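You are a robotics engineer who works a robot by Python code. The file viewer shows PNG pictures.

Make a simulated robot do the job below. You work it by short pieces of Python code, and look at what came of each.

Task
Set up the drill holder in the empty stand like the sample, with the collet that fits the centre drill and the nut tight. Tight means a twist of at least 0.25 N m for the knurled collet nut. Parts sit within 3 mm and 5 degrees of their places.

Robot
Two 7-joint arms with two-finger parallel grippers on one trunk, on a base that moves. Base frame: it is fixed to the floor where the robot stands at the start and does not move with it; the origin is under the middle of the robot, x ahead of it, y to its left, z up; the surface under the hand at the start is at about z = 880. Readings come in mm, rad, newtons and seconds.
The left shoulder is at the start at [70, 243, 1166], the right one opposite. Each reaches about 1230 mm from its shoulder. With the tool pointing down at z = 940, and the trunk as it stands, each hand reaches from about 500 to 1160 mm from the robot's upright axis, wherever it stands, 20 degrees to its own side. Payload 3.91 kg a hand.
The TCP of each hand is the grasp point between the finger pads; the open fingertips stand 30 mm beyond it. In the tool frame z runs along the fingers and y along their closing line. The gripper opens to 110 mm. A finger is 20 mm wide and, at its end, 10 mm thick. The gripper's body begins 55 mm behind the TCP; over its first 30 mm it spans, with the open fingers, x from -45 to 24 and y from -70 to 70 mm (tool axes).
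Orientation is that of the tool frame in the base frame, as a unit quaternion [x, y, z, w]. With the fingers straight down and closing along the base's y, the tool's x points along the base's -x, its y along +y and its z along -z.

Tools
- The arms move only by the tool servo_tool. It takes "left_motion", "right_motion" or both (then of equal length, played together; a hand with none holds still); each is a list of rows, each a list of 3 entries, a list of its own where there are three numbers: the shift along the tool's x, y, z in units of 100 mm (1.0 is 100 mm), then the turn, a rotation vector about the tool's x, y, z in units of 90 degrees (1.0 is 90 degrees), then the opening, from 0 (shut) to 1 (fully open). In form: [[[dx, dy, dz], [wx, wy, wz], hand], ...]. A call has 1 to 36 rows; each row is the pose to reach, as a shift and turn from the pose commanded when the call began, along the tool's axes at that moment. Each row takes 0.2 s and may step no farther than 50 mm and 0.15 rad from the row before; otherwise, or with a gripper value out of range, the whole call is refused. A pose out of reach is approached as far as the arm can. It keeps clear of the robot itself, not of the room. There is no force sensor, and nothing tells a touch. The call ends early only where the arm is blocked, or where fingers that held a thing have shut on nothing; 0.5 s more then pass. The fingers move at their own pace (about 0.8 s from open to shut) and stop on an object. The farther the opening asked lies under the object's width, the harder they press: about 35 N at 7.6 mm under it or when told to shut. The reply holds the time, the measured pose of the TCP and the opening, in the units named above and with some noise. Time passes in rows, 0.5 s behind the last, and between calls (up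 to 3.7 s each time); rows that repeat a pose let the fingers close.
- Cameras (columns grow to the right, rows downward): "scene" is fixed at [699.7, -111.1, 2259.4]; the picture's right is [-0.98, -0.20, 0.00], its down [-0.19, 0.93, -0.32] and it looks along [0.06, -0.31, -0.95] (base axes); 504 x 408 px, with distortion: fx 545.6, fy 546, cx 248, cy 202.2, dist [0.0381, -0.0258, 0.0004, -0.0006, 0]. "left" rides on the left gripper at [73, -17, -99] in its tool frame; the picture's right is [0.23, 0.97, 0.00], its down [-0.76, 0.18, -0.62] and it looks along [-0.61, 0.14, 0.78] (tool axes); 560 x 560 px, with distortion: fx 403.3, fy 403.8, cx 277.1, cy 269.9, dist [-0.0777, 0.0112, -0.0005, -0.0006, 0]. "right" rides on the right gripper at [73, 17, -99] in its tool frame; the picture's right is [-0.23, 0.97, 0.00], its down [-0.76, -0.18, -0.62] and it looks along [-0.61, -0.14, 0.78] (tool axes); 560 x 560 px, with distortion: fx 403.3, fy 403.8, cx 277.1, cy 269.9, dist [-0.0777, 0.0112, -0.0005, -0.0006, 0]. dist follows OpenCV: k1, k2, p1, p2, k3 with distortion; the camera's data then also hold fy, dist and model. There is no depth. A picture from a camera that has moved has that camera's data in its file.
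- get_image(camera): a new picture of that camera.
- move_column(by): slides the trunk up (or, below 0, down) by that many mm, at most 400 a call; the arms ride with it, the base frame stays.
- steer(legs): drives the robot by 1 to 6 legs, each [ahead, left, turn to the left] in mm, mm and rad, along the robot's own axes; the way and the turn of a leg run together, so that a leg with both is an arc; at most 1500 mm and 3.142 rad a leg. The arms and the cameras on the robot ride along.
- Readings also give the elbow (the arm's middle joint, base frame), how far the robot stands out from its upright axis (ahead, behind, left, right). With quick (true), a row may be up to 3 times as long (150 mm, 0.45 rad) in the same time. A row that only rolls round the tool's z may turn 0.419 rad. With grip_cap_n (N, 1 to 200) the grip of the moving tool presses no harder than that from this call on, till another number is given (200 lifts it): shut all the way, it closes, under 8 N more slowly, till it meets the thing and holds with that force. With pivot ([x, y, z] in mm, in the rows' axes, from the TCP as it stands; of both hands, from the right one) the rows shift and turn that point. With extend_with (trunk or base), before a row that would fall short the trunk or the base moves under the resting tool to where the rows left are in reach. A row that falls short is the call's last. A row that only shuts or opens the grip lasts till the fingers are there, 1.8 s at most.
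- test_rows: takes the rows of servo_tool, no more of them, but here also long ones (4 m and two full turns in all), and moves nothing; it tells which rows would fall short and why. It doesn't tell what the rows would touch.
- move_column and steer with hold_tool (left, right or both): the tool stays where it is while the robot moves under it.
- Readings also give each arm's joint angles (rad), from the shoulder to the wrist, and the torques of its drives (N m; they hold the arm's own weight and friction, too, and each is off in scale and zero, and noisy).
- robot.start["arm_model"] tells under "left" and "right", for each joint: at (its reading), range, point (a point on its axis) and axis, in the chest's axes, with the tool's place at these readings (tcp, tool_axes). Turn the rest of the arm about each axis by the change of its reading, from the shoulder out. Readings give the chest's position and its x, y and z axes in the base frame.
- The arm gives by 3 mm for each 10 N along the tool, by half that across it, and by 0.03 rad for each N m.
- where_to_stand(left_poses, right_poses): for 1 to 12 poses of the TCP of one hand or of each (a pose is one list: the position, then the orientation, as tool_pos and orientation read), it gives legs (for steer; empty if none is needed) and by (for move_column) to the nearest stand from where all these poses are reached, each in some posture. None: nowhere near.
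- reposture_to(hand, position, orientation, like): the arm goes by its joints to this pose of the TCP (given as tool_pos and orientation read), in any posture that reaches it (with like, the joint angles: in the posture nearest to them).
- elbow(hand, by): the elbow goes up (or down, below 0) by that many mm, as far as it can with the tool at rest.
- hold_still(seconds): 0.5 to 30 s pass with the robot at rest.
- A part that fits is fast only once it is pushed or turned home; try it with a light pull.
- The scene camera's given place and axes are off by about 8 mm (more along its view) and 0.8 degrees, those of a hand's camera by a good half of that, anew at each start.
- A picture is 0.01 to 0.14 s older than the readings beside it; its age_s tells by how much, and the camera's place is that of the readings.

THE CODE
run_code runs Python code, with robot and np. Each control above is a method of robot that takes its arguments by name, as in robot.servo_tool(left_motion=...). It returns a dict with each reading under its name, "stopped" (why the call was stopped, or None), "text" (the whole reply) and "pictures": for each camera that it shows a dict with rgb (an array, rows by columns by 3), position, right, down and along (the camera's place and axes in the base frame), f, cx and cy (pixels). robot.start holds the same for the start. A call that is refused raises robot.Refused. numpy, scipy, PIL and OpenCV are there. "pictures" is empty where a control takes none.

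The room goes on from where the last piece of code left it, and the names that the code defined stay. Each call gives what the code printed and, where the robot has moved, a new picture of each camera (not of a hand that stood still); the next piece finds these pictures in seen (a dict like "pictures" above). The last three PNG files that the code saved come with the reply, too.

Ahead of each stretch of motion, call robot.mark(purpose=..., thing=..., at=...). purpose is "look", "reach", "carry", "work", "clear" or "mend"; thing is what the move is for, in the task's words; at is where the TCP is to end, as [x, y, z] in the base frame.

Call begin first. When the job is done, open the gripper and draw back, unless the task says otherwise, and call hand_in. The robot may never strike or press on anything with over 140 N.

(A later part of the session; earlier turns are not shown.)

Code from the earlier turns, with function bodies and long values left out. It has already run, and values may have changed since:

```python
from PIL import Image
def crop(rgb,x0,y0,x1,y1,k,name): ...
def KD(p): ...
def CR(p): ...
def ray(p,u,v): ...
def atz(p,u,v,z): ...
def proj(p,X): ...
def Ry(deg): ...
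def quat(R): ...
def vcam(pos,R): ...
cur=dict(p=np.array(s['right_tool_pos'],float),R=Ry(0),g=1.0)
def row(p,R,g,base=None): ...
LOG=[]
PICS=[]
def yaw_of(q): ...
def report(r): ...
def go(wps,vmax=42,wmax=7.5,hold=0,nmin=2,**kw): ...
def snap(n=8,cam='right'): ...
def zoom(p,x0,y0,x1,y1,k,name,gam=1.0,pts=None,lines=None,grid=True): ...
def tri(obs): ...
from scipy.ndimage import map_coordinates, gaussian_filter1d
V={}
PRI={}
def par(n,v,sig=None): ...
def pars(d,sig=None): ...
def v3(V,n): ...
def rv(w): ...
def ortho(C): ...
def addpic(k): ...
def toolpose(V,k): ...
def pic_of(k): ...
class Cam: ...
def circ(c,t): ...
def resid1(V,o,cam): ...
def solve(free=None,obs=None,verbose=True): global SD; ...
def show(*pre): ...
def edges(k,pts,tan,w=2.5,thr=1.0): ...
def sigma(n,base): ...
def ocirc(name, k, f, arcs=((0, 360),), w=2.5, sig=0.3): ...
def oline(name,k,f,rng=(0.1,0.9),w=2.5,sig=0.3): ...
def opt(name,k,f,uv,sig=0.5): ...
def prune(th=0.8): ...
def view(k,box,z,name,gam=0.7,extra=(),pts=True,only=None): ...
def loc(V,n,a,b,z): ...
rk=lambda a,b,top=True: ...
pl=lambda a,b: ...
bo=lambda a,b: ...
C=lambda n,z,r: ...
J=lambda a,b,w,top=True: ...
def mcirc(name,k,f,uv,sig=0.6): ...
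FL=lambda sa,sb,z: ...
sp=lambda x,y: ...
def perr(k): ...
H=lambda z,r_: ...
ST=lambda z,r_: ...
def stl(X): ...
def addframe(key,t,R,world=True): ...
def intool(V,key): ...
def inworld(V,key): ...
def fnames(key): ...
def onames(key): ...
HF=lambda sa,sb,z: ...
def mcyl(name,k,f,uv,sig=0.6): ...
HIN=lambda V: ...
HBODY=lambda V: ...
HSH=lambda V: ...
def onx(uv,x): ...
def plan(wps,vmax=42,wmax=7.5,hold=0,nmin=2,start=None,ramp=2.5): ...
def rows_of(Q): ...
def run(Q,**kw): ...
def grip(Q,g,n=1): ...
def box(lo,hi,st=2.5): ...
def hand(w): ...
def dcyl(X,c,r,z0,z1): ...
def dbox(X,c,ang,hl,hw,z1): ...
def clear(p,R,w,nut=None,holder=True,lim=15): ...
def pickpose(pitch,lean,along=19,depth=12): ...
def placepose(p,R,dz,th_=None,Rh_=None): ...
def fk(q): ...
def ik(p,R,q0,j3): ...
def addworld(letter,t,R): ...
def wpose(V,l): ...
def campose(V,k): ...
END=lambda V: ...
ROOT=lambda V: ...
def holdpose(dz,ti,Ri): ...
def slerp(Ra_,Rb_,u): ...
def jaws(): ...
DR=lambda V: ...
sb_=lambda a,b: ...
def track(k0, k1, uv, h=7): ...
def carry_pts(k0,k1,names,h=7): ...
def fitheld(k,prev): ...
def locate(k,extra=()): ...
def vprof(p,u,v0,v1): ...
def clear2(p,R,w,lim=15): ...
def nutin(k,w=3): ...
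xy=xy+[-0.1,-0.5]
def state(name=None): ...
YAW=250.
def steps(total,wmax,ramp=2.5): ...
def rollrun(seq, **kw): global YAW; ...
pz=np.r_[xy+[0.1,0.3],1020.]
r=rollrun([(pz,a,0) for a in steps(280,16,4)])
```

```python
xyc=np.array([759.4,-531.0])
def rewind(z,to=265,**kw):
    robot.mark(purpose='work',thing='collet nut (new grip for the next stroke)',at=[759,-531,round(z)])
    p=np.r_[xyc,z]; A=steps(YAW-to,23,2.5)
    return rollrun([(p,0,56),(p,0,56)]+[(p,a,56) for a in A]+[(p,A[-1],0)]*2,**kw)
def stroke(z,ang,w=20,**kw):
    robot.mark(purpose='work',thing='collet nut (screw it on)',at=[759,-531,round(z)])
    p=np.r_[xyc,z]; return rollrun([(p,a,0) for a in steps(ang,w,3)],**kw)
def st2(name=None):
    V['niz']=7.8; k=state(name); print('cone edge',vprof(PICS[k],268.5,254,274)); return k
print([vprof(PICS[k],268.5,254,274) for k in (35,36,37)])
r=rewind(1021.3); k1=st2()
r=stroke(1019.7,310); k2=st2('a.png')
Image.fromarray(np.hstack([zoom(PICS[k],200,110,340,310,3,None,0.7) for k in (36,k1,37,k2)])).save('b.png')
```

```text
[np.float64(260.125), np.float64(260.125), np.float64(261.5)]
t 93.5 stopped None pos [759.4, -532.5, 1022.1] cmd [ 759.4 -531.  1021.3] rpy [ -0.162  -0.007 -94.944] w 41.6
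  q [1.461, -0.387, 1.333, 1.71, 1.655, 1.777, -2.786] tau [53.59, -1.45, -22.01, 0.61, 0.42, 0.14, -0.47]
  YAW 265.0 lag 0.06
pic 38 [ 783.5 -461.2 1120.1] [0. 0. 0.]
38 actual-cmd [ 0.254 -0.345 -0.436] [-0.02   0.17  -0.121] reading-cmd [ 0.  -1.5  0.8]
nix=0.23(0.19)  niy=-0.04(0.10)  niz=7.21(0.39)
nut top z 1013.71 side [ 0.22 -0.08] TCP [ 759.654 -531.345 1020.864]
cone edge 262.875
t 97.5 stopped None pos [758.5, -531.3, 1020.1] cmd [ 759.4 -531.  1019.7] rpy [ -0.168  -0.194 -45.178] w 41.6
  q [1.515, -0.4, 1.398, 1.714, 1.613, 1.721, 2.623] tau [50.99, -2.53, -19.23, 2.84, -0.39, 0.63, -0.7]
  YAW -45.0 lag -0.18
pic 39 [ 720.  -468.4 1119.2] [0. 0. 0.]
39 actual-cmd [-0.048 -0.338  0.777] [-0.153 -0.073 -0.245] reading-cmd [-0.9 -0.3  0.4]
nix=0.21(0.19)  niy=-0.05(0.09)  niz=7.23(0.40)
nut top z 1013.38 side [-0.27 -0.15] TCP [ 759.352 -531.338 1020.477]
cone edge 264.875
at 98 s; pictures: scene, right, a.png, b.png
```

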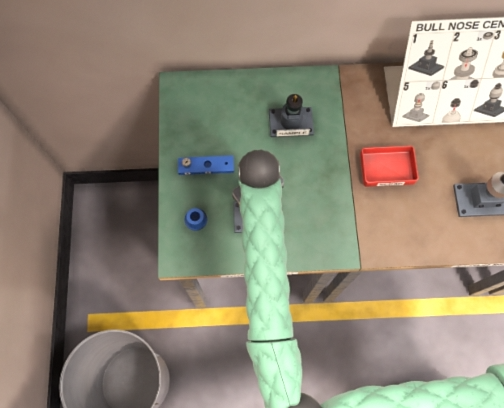

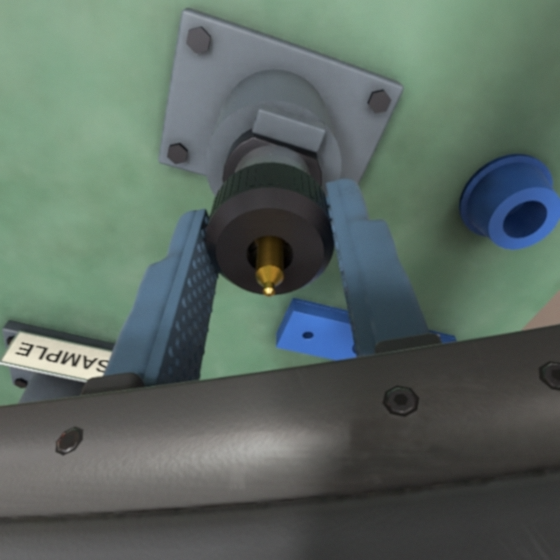

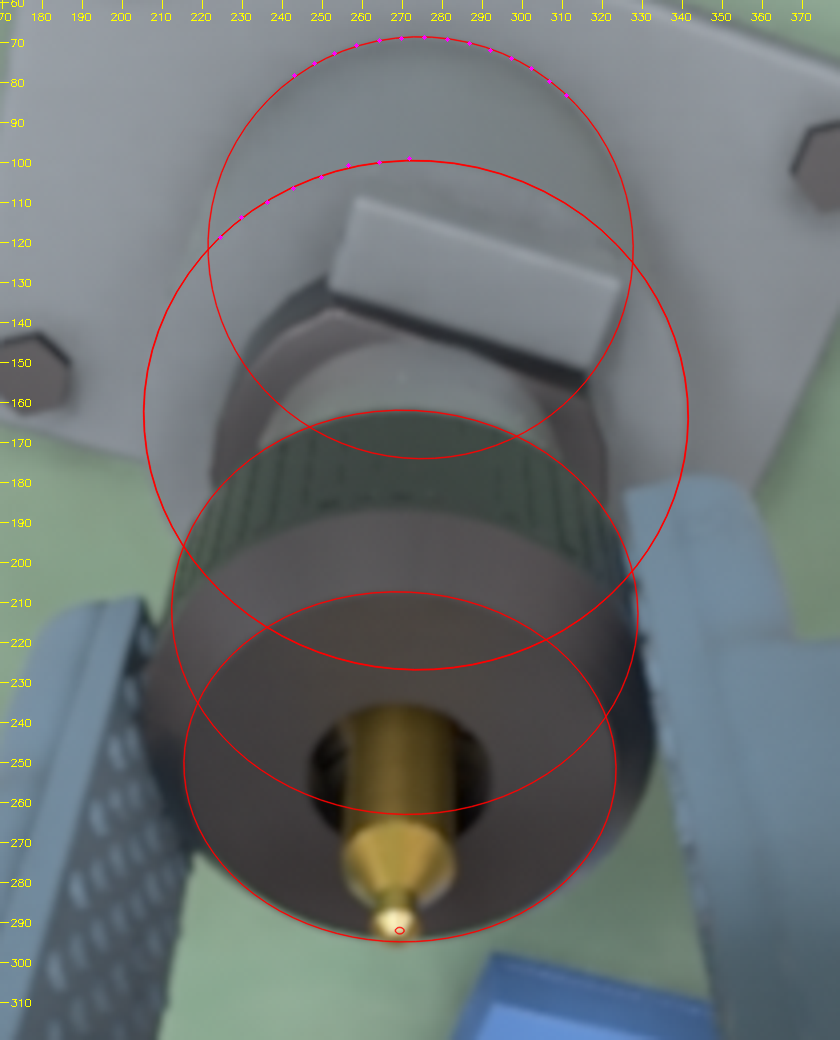

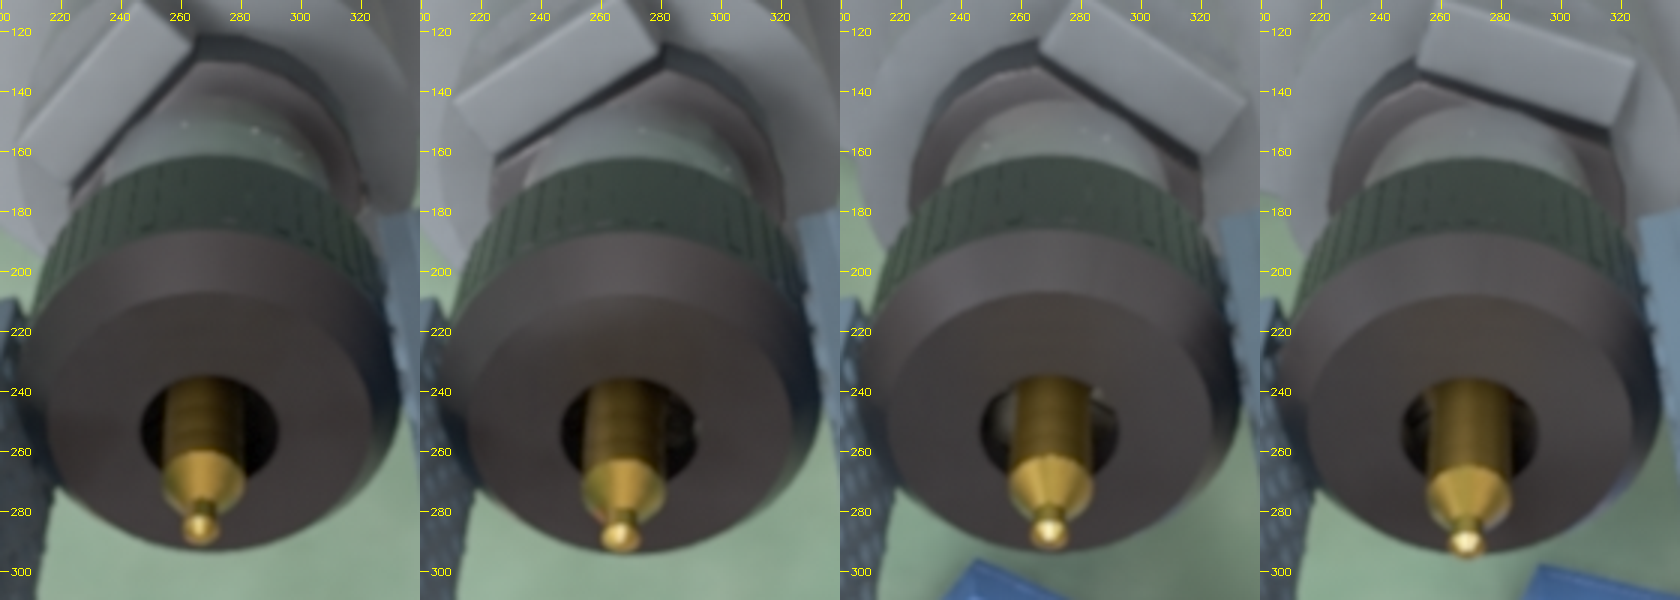

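```python
r=rewind(1020.0); k1=st2()
r=stroke(1018.5,310); k2=st2('a.png')
```

```text
t 102.7 stopped None pos [758.3, -531.1, 1020.0] cmd [ 759.4 -531.  1020. ] rpy [ -0.232  -0.253 -94.943] w 40.9
  q [1.408, -0.375, 1.264, 1.712, 1.695, 1.829, -2.782] tau [54.06, 0.91, -20.98, 2.42, -0.38, 0.2, -0.56]
  YAW 265.0 lag 0.06
pic 40 [ 782.6 -458.6 1119.1] [0. 0. 0.]
40 actual-cmd [0.138 0.332 0.475] [-0.375  0.181  0.066] reading-cmd [-1.1 -0.1  0. ]
nix=-0.10(0.19)  niy=-0.01(0.10)  niz=6.82(0.39)
nut top z 1013.36 side [ 0.03 -0.01] TCP [ 759.538 -530.668 1020.475]
cone edge 267.25
t 106.8 stopped None pos [758.7, -531.5, 1019.5] cmd [ 759.4 -531.  1018.5] rpy [ -0.15    0.062 -45.284] w 40.9
  q [1.497, -0.394, 1.377, 1.71, 1.623, 1.744, 2.625] tau [53.5, -1.03, -20.65, 0.0, 0.18, -0.25, -0.47]
  YAW -45.0 lag -0.28
pic 41 [ 721.2 -467.  1118. ] [0. 0. 0.]
41 actual-cmd [-0.074  0.073  0.229] [-0.025  0.136 -0.284] reading-cmd [-0.7 -0.5  1. ]
nix=-0.28(0.19)  niy=-0.06(0.09)  niz=7.28(0.39)
nut top z 1011.69 side [-0.03 -0.02] TCP [ 759.326 -530.927 1018.729]
cone edge 269.375
at 107 s; pictures: scene, a.png
```

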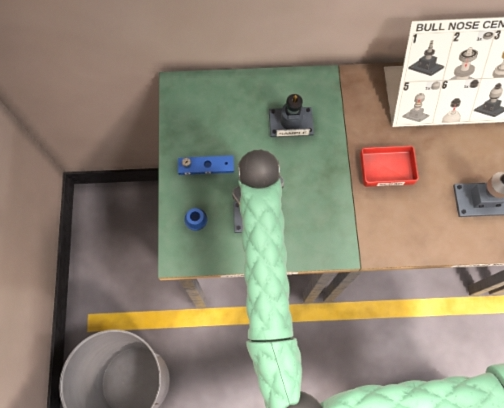

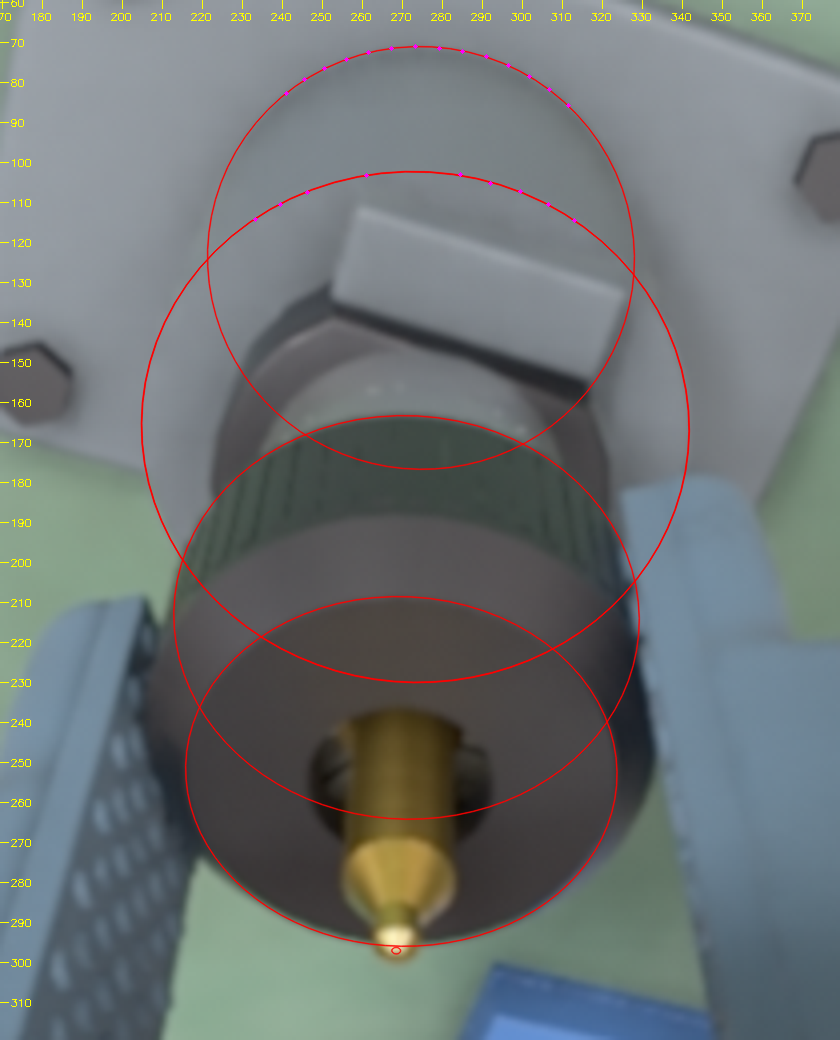

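```python
r=rewind(1018.8,grip_cap_n=24); k1=st2()
z=1018.8
for ang in (130,100,80):
    z-=ang/240
    r=stroke(z-0.2,ang,18)
    if abs(r['right_joint torques'][6]+0.53)>0.22: break
k2=st2('a.png')
```

```text
t 112.4 stopped None pos [758.8, -531.3, 1020.0] cmd [ 759.4 -531.  1018.8] rpy [ -0.246   0.071 -94.782] w 40.9
  q [1.358, -0.358, 1.201, 1.712, 1.744, 1.885, -2.775] tau [52.85, 0.53, -20.13, 4.69, -0.24, 0.08, -0.53]
  YAW 265.0 lag 0.22
pic 42 [ 783.7 -459.3 1118.1] [0. 0. 0.]
42 actual-cmd [0.192 0.277 0.372] [-0.072  0.175  0.197] reading-cmd [-0.6 -0.3  1.2]
nix=-0.15(0.18)  niy=0.04(0.09)  niz=7.21(0.39)
nut top z 1011.72 side [ 0.13 -0.05] TCP [ 759.592 -530.723 1019.172]
cone edge 269.125
t 114.8 stopped None pos [758.6, -531.8, 1019.6] cmd [ 759.4   -531.    1018.058] rpy [ -0.299   0.124 134.971] w 40.9
  q [1.435, -0.38, 1.3, 1.716, 1.682, 1.805, -0.517] tau [51.13, 0.18, -19.81, 3.87, -0.59, 0.2, -0.6]
  YAW 135.0 lag -0.03
t 116.7 stopped None pos [758.5, -531.7, 1019.1] cmd [ 759.4   -531.    1017.642] rpy [ 0.     0.    35.166] w 40.8
  q [1.471, -0.391, 1.349, 1.712, 1.646, 1.763, 1.225] tau [51.43, 0.02, -20.23, 2.72, -0.34, 0.1, -0.52]
  YAW 35.0 lag 0.17
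t 118.4 stopped None pos [759.1, -531.9, 1018.5] cmd [ 759.4   -531.    1017.308] rpy [ -0.132   0.317 -45.029] w 40.8
  q [1.494, -0.394, 1.377, 1.71, 1.627, 1.744, 2.623] tau [49.75, -0.17, -19.02, 2.52, -0.51, 0.35, -0.47]
  YAW -45.0 lag -0.03
pic 43 [ 721.3 -467.6 1116.2] [0. 0. 0.]
43 actual-cmd [ 0.033  0.032 -0.348] [-0.02   0.229 -0.095] reading-cmd [-0.3   -0.9    1.192]
nix=-0.17(0.19)  niy=-0.01(0.09)  niz=7.44(0.39)
nut top z 1009.71 side [0.04 0.02] TCP [ 759.433 -530.968 1016.961]
cone edge 271.25
at 118 s; pictures: scene, a.png
```

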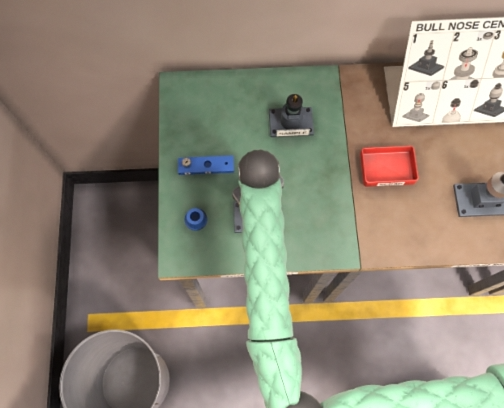

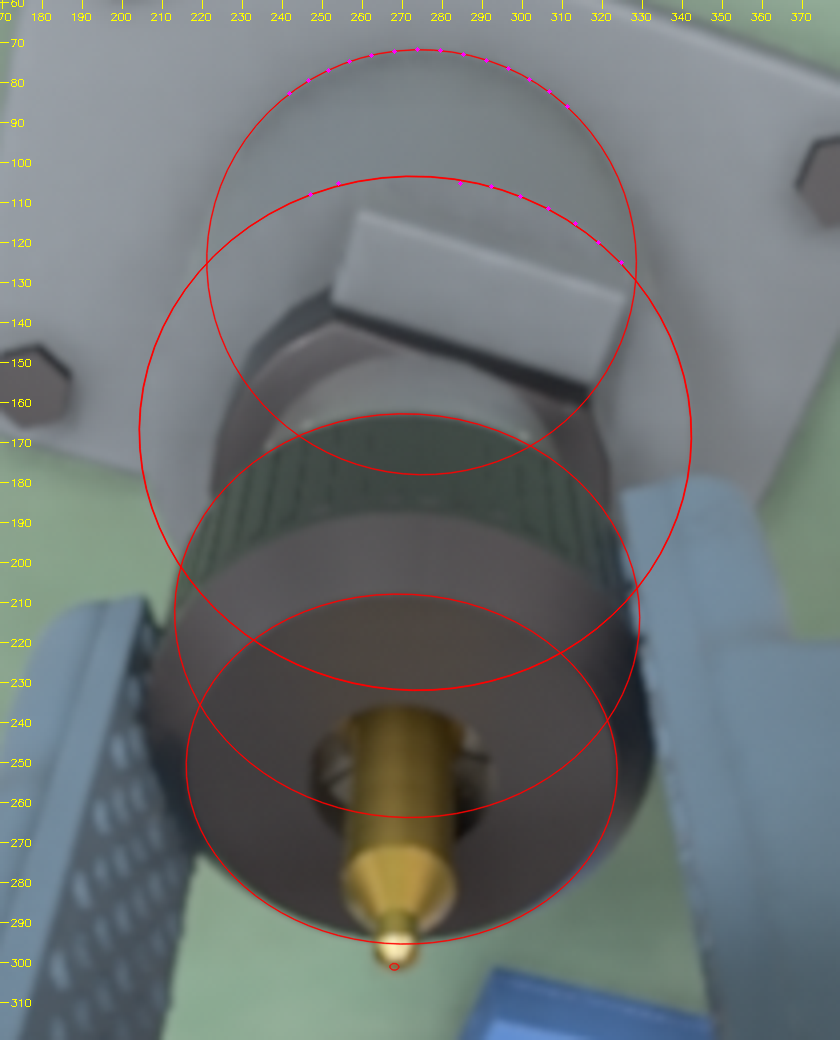

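```python
r=rewind(1017.9,to=220); k1=st2()
z=1017.9
for ang in (45,45,45,45,45,40):
    z-=ang/240
    r=stroke(z-0.2,ang,15)
    if abs(r['right_joint torques'][6]+0.53)>0.2: break
k2=st2('a.png')
Image.fromarray(np.hstack([zoom(PICS[k],200,110,340,310,5,None,0.6) for k in (k1,k2)])).save('b.png')
```

```text
t 123.6 stopped None pos [758.8, -532.2, 1018.6] cmd [ 759.4 -531.  1017.9] rpy [   0.215   -0.079 -139.867] w 40.3
  q [1.386, -0.37, 1.237, 1.716, 1.719, 1.848, -1.997] tau [52.7, -3.42, -20.28, 2.31, 0.3, 0.45, -0.59]
  YAW 220.0 lag 0.13
pic 44 [ 825.3 -497.3 1116.7] [0. 0. 0.]
44 actual-cmd [-0.299 -0.524 -0.351] [-0.195  0.064  0.205] reading-cmd [-0.6 -1.2  0.7]
nix=0.72(0.19)  niy=0.03(0.10)  niz=7.51(0.40)
nut top z 1009.77 side [ 0.09 -0.19] TCP [ 759.101 -531.524 1017.549]
cone edge 270.25
t 125.0 stopped None pos [758.8, -532.0, 1018.4] cmd [ 759.4   -531.    1017.512] rpy [  0.005  -0.114 174.956] w 40.3
  q [1.412, -0.375, 1.274, 1.712, 1.695, 1.824, -1.21] tau [52.73, -1.55, -18.56, 0.95, 0.33, -0.07, -0.52]
  YAW 175.0 lag -0.04
t 126.3 stopped None pos [759.1, -531.5, 1018.2] cmd [ 759.4   -531.    1017.325] rpy [  0.048  -0.104 129.945] w 40.3
  q [1.435, -0.382, 1.302, 1.712, 1.677, 1.803, -0.428] tau [53.97, -1.43, -20.85, 2.27, 0.24, -0.04, -0.57]
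  YAW 130.0 lag -0.05
t 127.6 stopped None pos [759.0, -532.2, 1017.6] cmd [ 759.4   -531.    1017.137] rpy [ 0.     0.    84.894] w 40.3
  q [1.454, -0.387, 1.326, 1.714, 1.663, 1.782, 0.358] tau [53.85, -0.48, -20.52, 3.07, -0.57, -0.1, -0.54]
  YAW 85.0 lag -0.11
t 128.9 stopped None pos [759.4, -532.4, 1017.4] cmd [ 759.4  -531.   1016.95] rpy [-0.039 -0.108 39.878] w 40.3
  q [1.47, -0.391, 1.349, 1.714, 1.651, 1.763, 1.143] tau [51.3, -0.9, -18.9, 1.69, -0.43, 0.3, -0.63]
  YAW 40.0 lag -0.12
t 130.3 stopped None pos [759.7, -531.1, 1017.5] cmd [ 759.4   -531.    1016.762] rpy [ 0.005 -0.114 -5.273] w 40.3
  q [1.485, -0.393, 1.367, 1.712, 1.639, 1.749, 1.93] tau [51.43, 0.27, -19.63, 2.02, -0.46, 0.21, -0.45]
  YAW -5.0 lag -0.27
t 131.7 stopped None pos [758.6, -532.2, 1017.6] cmd [ 759.4   -531.    1016.596] rpy [ -0.149   0.063 -44.411] w 41.8
  q [1.494, -0.398, 1.379, 1.716, 1.628, 1.738, 2.611] tau [53.9, 0.14, -21.38, 0.85, 0.36, 0.03, -0.24]
  YAW -45.0 lag 0.59
pic 45 [ 718.6 -468.5 1115.4] [0. 0. 0.]
45 actual-cmd [-0.895  0.553 -0.67 ] [-0.011  0.027  0.647] reading-cmd [-0.8   -1.2    1.004]
nix=-0.16(0.19)  niy=-0.24(0.08)  niz=10.11(0.43)
nut top z 1004.82 side [-0.6  -0.35] TCP [ 758.505 -530.447 1015.926]
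cone edge 265.125
at 132 s; pictures: scene, a.png, b.png
```

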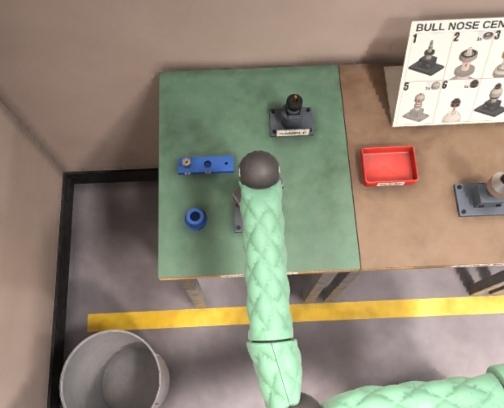

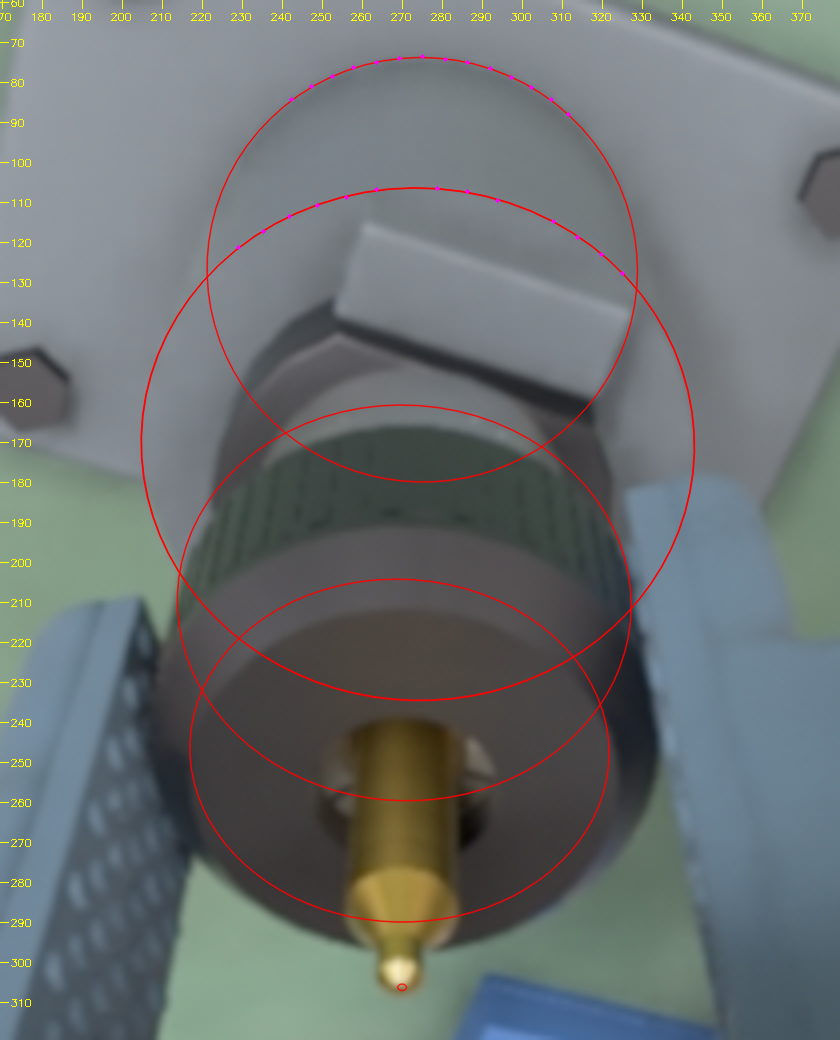

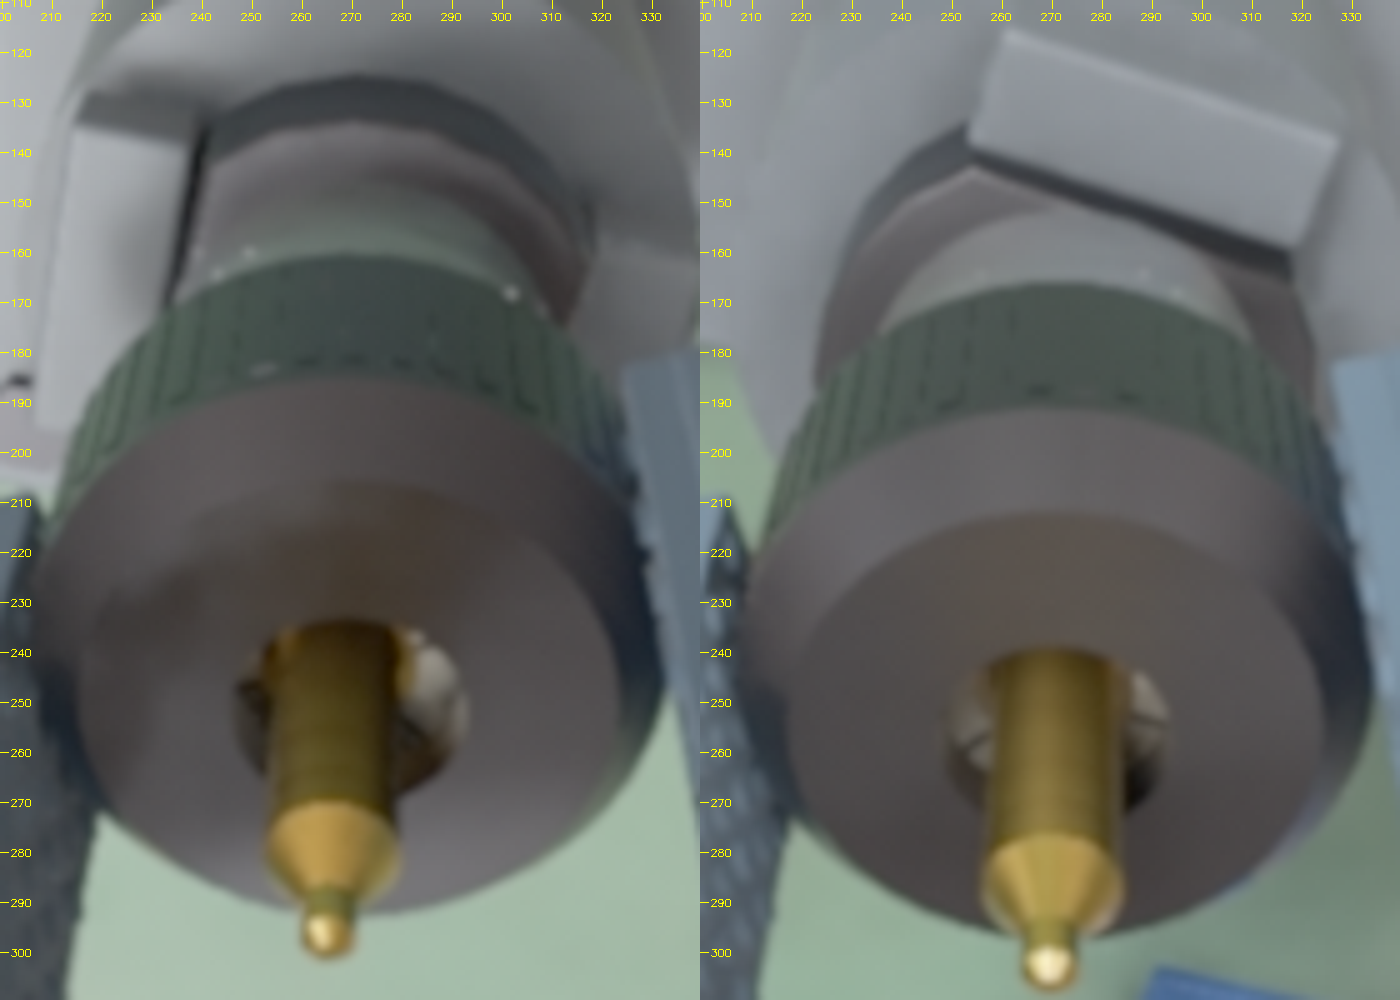

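```python
base=[r_['right_joint torques'][6] for c_,r_ in LOG[:-1]]; print('free torque',np.mean(base),np.std(base))
robot.mark(purpose='work',thing='collet nut (tighten it)',at=[759,-531,1017])
p=np.r_[xyc,1016.4]
r=rollrun([(p,0,0),(p,0,0),(p,2,0),(p,5,0),(p,8,0),(p,10.5,0),(p,12,0)],grip_cap_n=200)
V['nix']=-1.2; k3=st2('a.png')
Image.fromarray(np.hstack([zoom(PICS[k],200,110,340,310,5,None,0.6) for k in (k2,k3)])).save('b.png')
```

```text
free torque -0.5317999999999999 0.061536655742735966
t 133.5 stopped None pos [758.8, -532.5, 1016.4] cmd [ 759.4 -531.  1016.4] rpy [  0.      0.    -56.718] w 41.2
  q [1.496, -0.396, 1.382, 1.712, 1.625, 1.735, 2.827] tau [54.0, -1.37, -21.25, 0.84, -0.06, 0.15, -0.42]
  YAW -57.0 lag 0.28
pic 46 [ 734.5 -461.7 1116.2] [0. 0. 0.]
46 actual-cmd [ 0.158 -0.026  0.576] [-0.126  0.113  0.281] reading-cmd [-0.6 -1.5  0. ]
nix=0.08(0.19)  niy=-0.08(0.09)  niz=7.19(0.39)
nut top z 1009.83 side [0.03 0.01] TCP [ 759.558 -531.026 1016.976]
cone edge 273.25
at 133 s; pictures: scene, right, a.png, b.png
```

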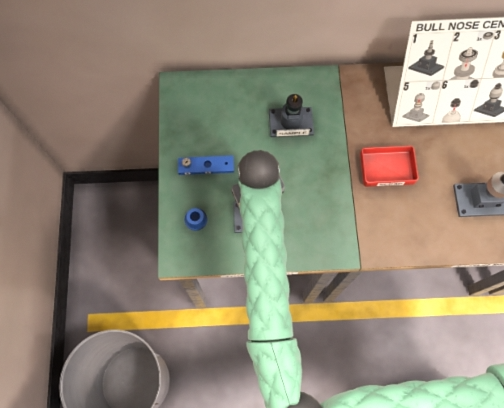

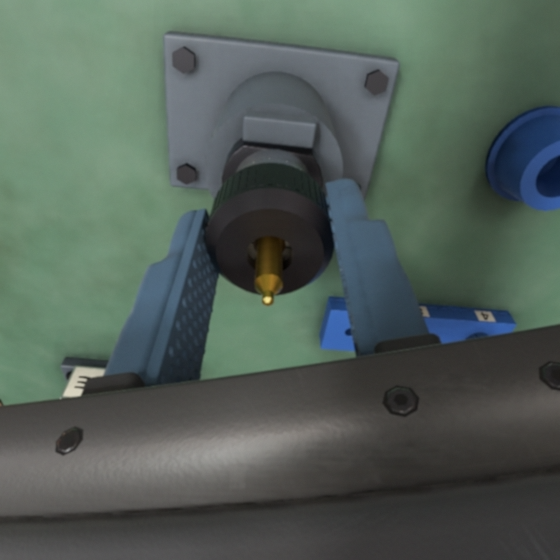

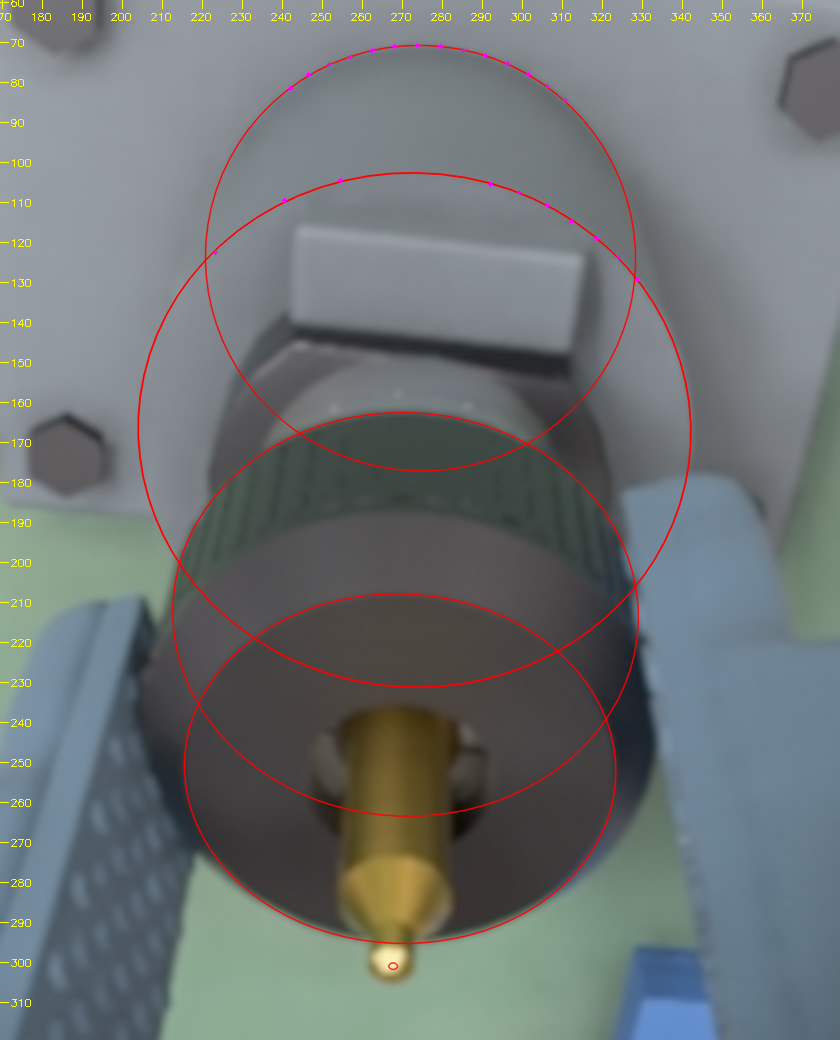

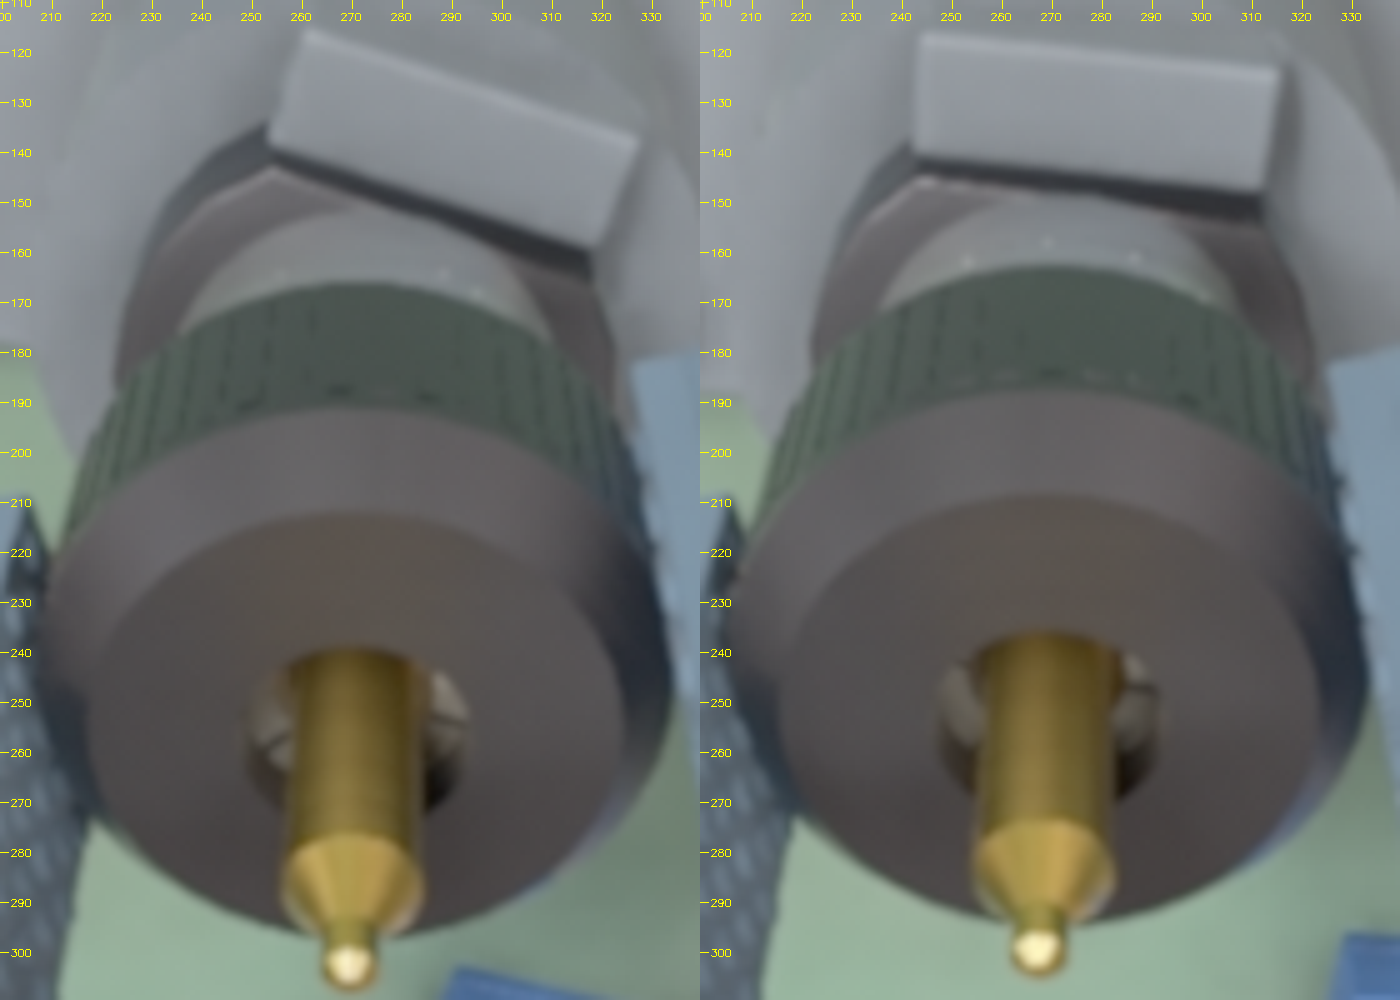

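```python
def unwrap(k,z0,z1,r_,a0,a1):
    cam=Cam(V,k); A_,Z=np.meshgrid(np.radians(np.arange(a0,a1,0.125)),np.linspace(z1,z0,140))
    q=cam.proj(np.c_[759.4+r_*np.cos(A_.ravel()),-531+r_*np.sin(A_.ravel()),Z.ravel()])
    return map_coordinates(PICS[k]['rgb'].mean(2),[q[:,1],q[:,0]],order=3).reshape(A_.shape)
U=[unwrap(k,985,1005,21.07,45,185) for k in (45,46)]
W=[u-gaussian_filter1d(u,40,axis=1) for u in U]
Image.fromarray(np.clip(128+np.vstack(W)*18,0,255).astype(np.uint8)).save('a.png')
a,b=[w[20:120].mean(0) for w in W]
print([(d/8,round(float(np.corrcoef(a[160:-160],b[160+d:len(b)-160+d])[0,1]),2)) for d in range(-120,41,4)])
for a in (5,7,9): print(a,robot.test_rows(right_motion=[[[0,0,0],[0,0,a/90],0]])['text'])
```

```text
[(-15.0, 0.6), (-14.5, 0.37), (-14.0, 0.14), (-13.5, -0.06), (-13.0, -0.21), (-12.5, -0.29), (-12.0, -0.29), (-11.5, -0.21), (-11.0, -0.05), (-10.5, 0.16), (-10.0, 0.39), (-9.5, 0.61), (-9.0, 0.74), (-8.5, 0.75), (-8.0, 0.62), (-7.5, 0.39), (-7.0, 0.11), (-6.5, -0.18), (-6.0, -0.43), (-5.5, -0.59), (-5.0, -0.65), (-4.5, -0.61), (-4.0, -0.5), (-3.5, -0.32), (-3.0, -0.09), (-2.5, 0.17), (-2.0, 0.4), (-1.5, 0.58), (-1.0, 0.64), (-0.5, 0.59), (0.0, 0.42), (0.5, 0.19), (1.0, -0.07), (1.5, -0.3), (2.0, -0.47), (2.5, -0.56), (3.0, -0.56), (3.5, -0.48), (4.0, -0.34), (4.5, -0.17), (5.0, 0.02)]
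5 every row is in reach
7 every row is in reach
9 every row is in reach
at 133 s; pictures: scene, a.png
```

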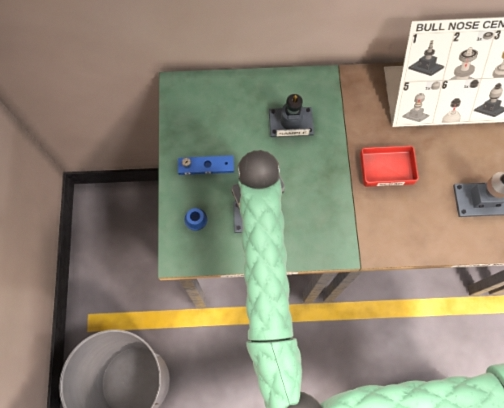

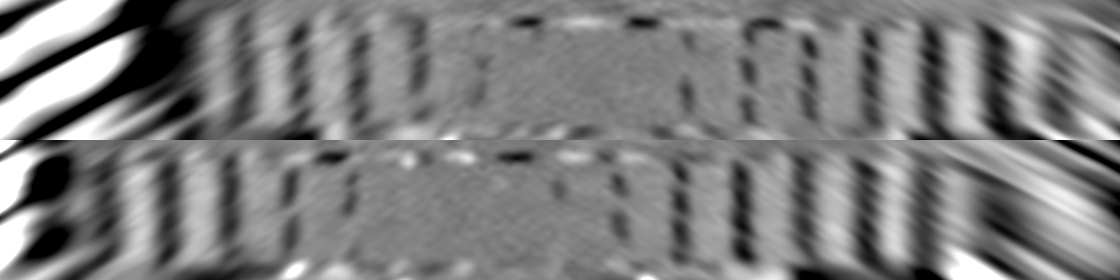

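```python
robot.mark(purpose='work',thing='collet nut (tighten it)',at=[759,-531,1017])
r=rollrun([(p,2,0),(p,4.5,0),(p,6.5,0),(p,8,0)])
k4=st2()
U=[unwrap(k,985,1005,21.07,35,175) for k in (46,k4)]
W=[u-gaussian_filter1d(u,40,axis=1) for u in U]
Image.fromarray(np.clip(128+np.vstack(W)*18,0,255).astype(np.uint8)).save('a.png')
a,b=[w[20:120].mean(0) for w in W]
print([(d/8,round(float(np.corrcoef(a[160:-160],b[160+d:len(b)-160+d])[0,1]),2)) for d in range(-80,25,4)])
```

```text
t 134.5 stopped None pos [758.4, -529.6, 1017.2] cmd [ 759.4 -531.  1016.4] rpy [ -0.061   0.097 -63.756] w 40.3
  q [1.497, -0.398, 1.386, 1.714, 1.625, 1.735, 2.948] tau [53.46, -0.67, -22.2, 1.84, 0.0, -0.13, -0.01]
  YAW -65.0 lag 1.24
pic 47 [ 740.9 -457.5 1115.1] [0. 0. 0.]
47 actual-cmd [-0.463  0.813 -0.381] [-0.02   0.045  1.21 ] reading-cmd [-1.   1.4  0.8]
nix=-1.19(0.20)  niy=-0.13(0.10)  niz=7.39(0.44)
nut top z 1009.03 side [-0.11 -0.02] TCP [ 758.937 -530.187 1016.019]
cone edge 263.25
[(-10.0, -0.06), (-9.5, 0.15), (-9.0, 0.37), (-8.5, 0.58), (-8.0, 0.71), (-7.5, 0.75), (-7.0, 0.67), (-6.5, 0.49), (-6.0, 0.25), (-5.5, -0.02), (-5.0, -0.27), (-4.5, -0.48), (-4.0, -0.61), (-3.5, -0.66), (-3.0, -0.59), (-2.5, -0.39), (-2.0, -0.09), (-1.5, 0.26), (-1.0, 0.58), (-0.5, 0.81), (0.0, 0.89), (0.5, 0.78), (1.0, 0.52), (1.5, 0.19), (2.0, -0.15), (2.5, -0.44), (3.0, -0.64)]
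at 134 s; pictures: scene, right, a.png
```

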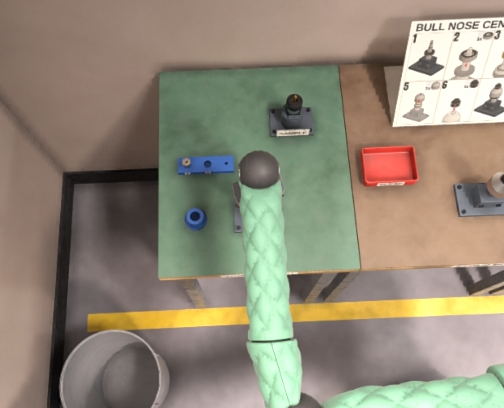

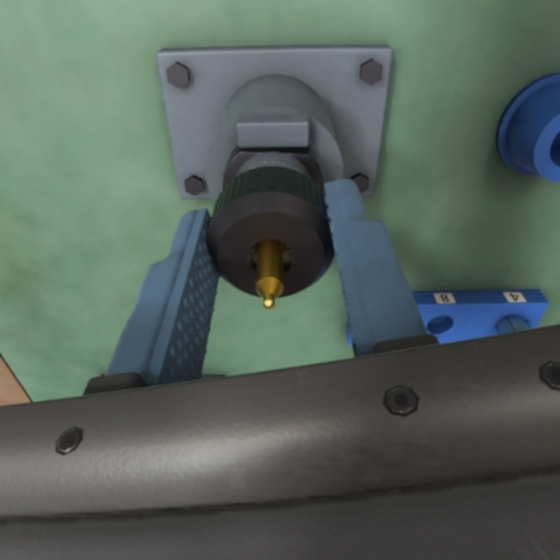

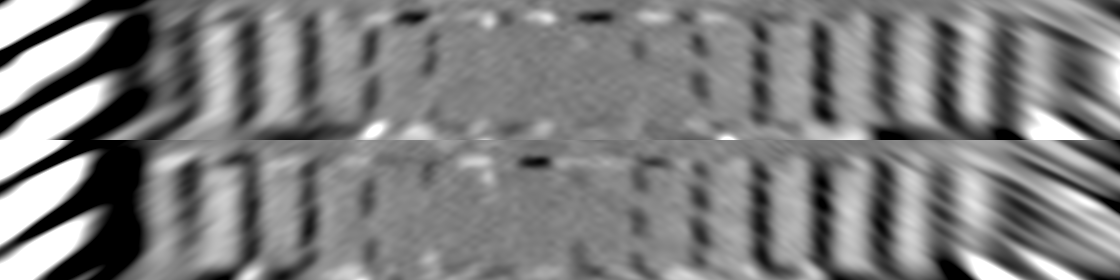

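```python
robot.mark(purpose='clear',thing='collet nut',at=[715,-490,1120])
p0_=cur['p'].copy(); Rc=cur['R']
Q=[(p0_,Rc,80)]*2
Q+=plan([(p0_+[0,0,50],-60,110),([715,-490,1120],-40,110)],vmax=30,start=Q[-1])
r=run(Q)
pf=snap(); k=len(PICS)-1; addpic(k)
ocirc('sttop',k,C('st','stz','stR'),[(-50,50)],w=3);ocirc('stbot',k,C('st','stpz','stR0'),[(-40,40)],w=3)
solve(fnames(f'p{k}'),onames(k),False);prune(1.0);solve(fnames(f'p{k}'),onames(k),False)
ex=[(759.4,-531,V['smnz'],V['ntr']),(759.4,-531,V['smnb'],V['ntR']),(759.4,-531,V['smtz'],0.4),C('cp','cpz','cpr2')(V),C('c3','c6z','c6R')(V)]
q=Cam(V,k).proj([[759.4,-531,980]])[0].astype(int)
view(k,(q[0]-80,max(0,q[1]-110),q[0]+80,q[1]+100),5,'a.png',extra=ex,pts=False,only='zz')
view(k,(0,0,560,420),2,'b.png',extra=ex,pts=False,only='zz')
c=Cam(V,47); zoom(PICS[47],215,105,335,185,9,'c.png',0.6,lines=[c.proj(np.array([loc(V,'st',a,15.8,960.3) for a in (-13.8,13.8)]))])
```

```text
t 137.8 stopped None pos [721.0, -495.2, 1117.1] cmd [ 715. -490. 1120.] rpy [  0.041  -0.107 -42.454] w 109.7
  q [1.412, -0.396, 1.082, 1.808, 1.635, 2.016, 2.52] tau [52.01, -1.83, -20.72, 1.92, -0.07, 0.3, -0.38]
pic 48 [ 679.8 -434.  1216.4] [0. 0. 0.]
at 138 s; pictures: scene, right, a.png, b.png, c.png
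```

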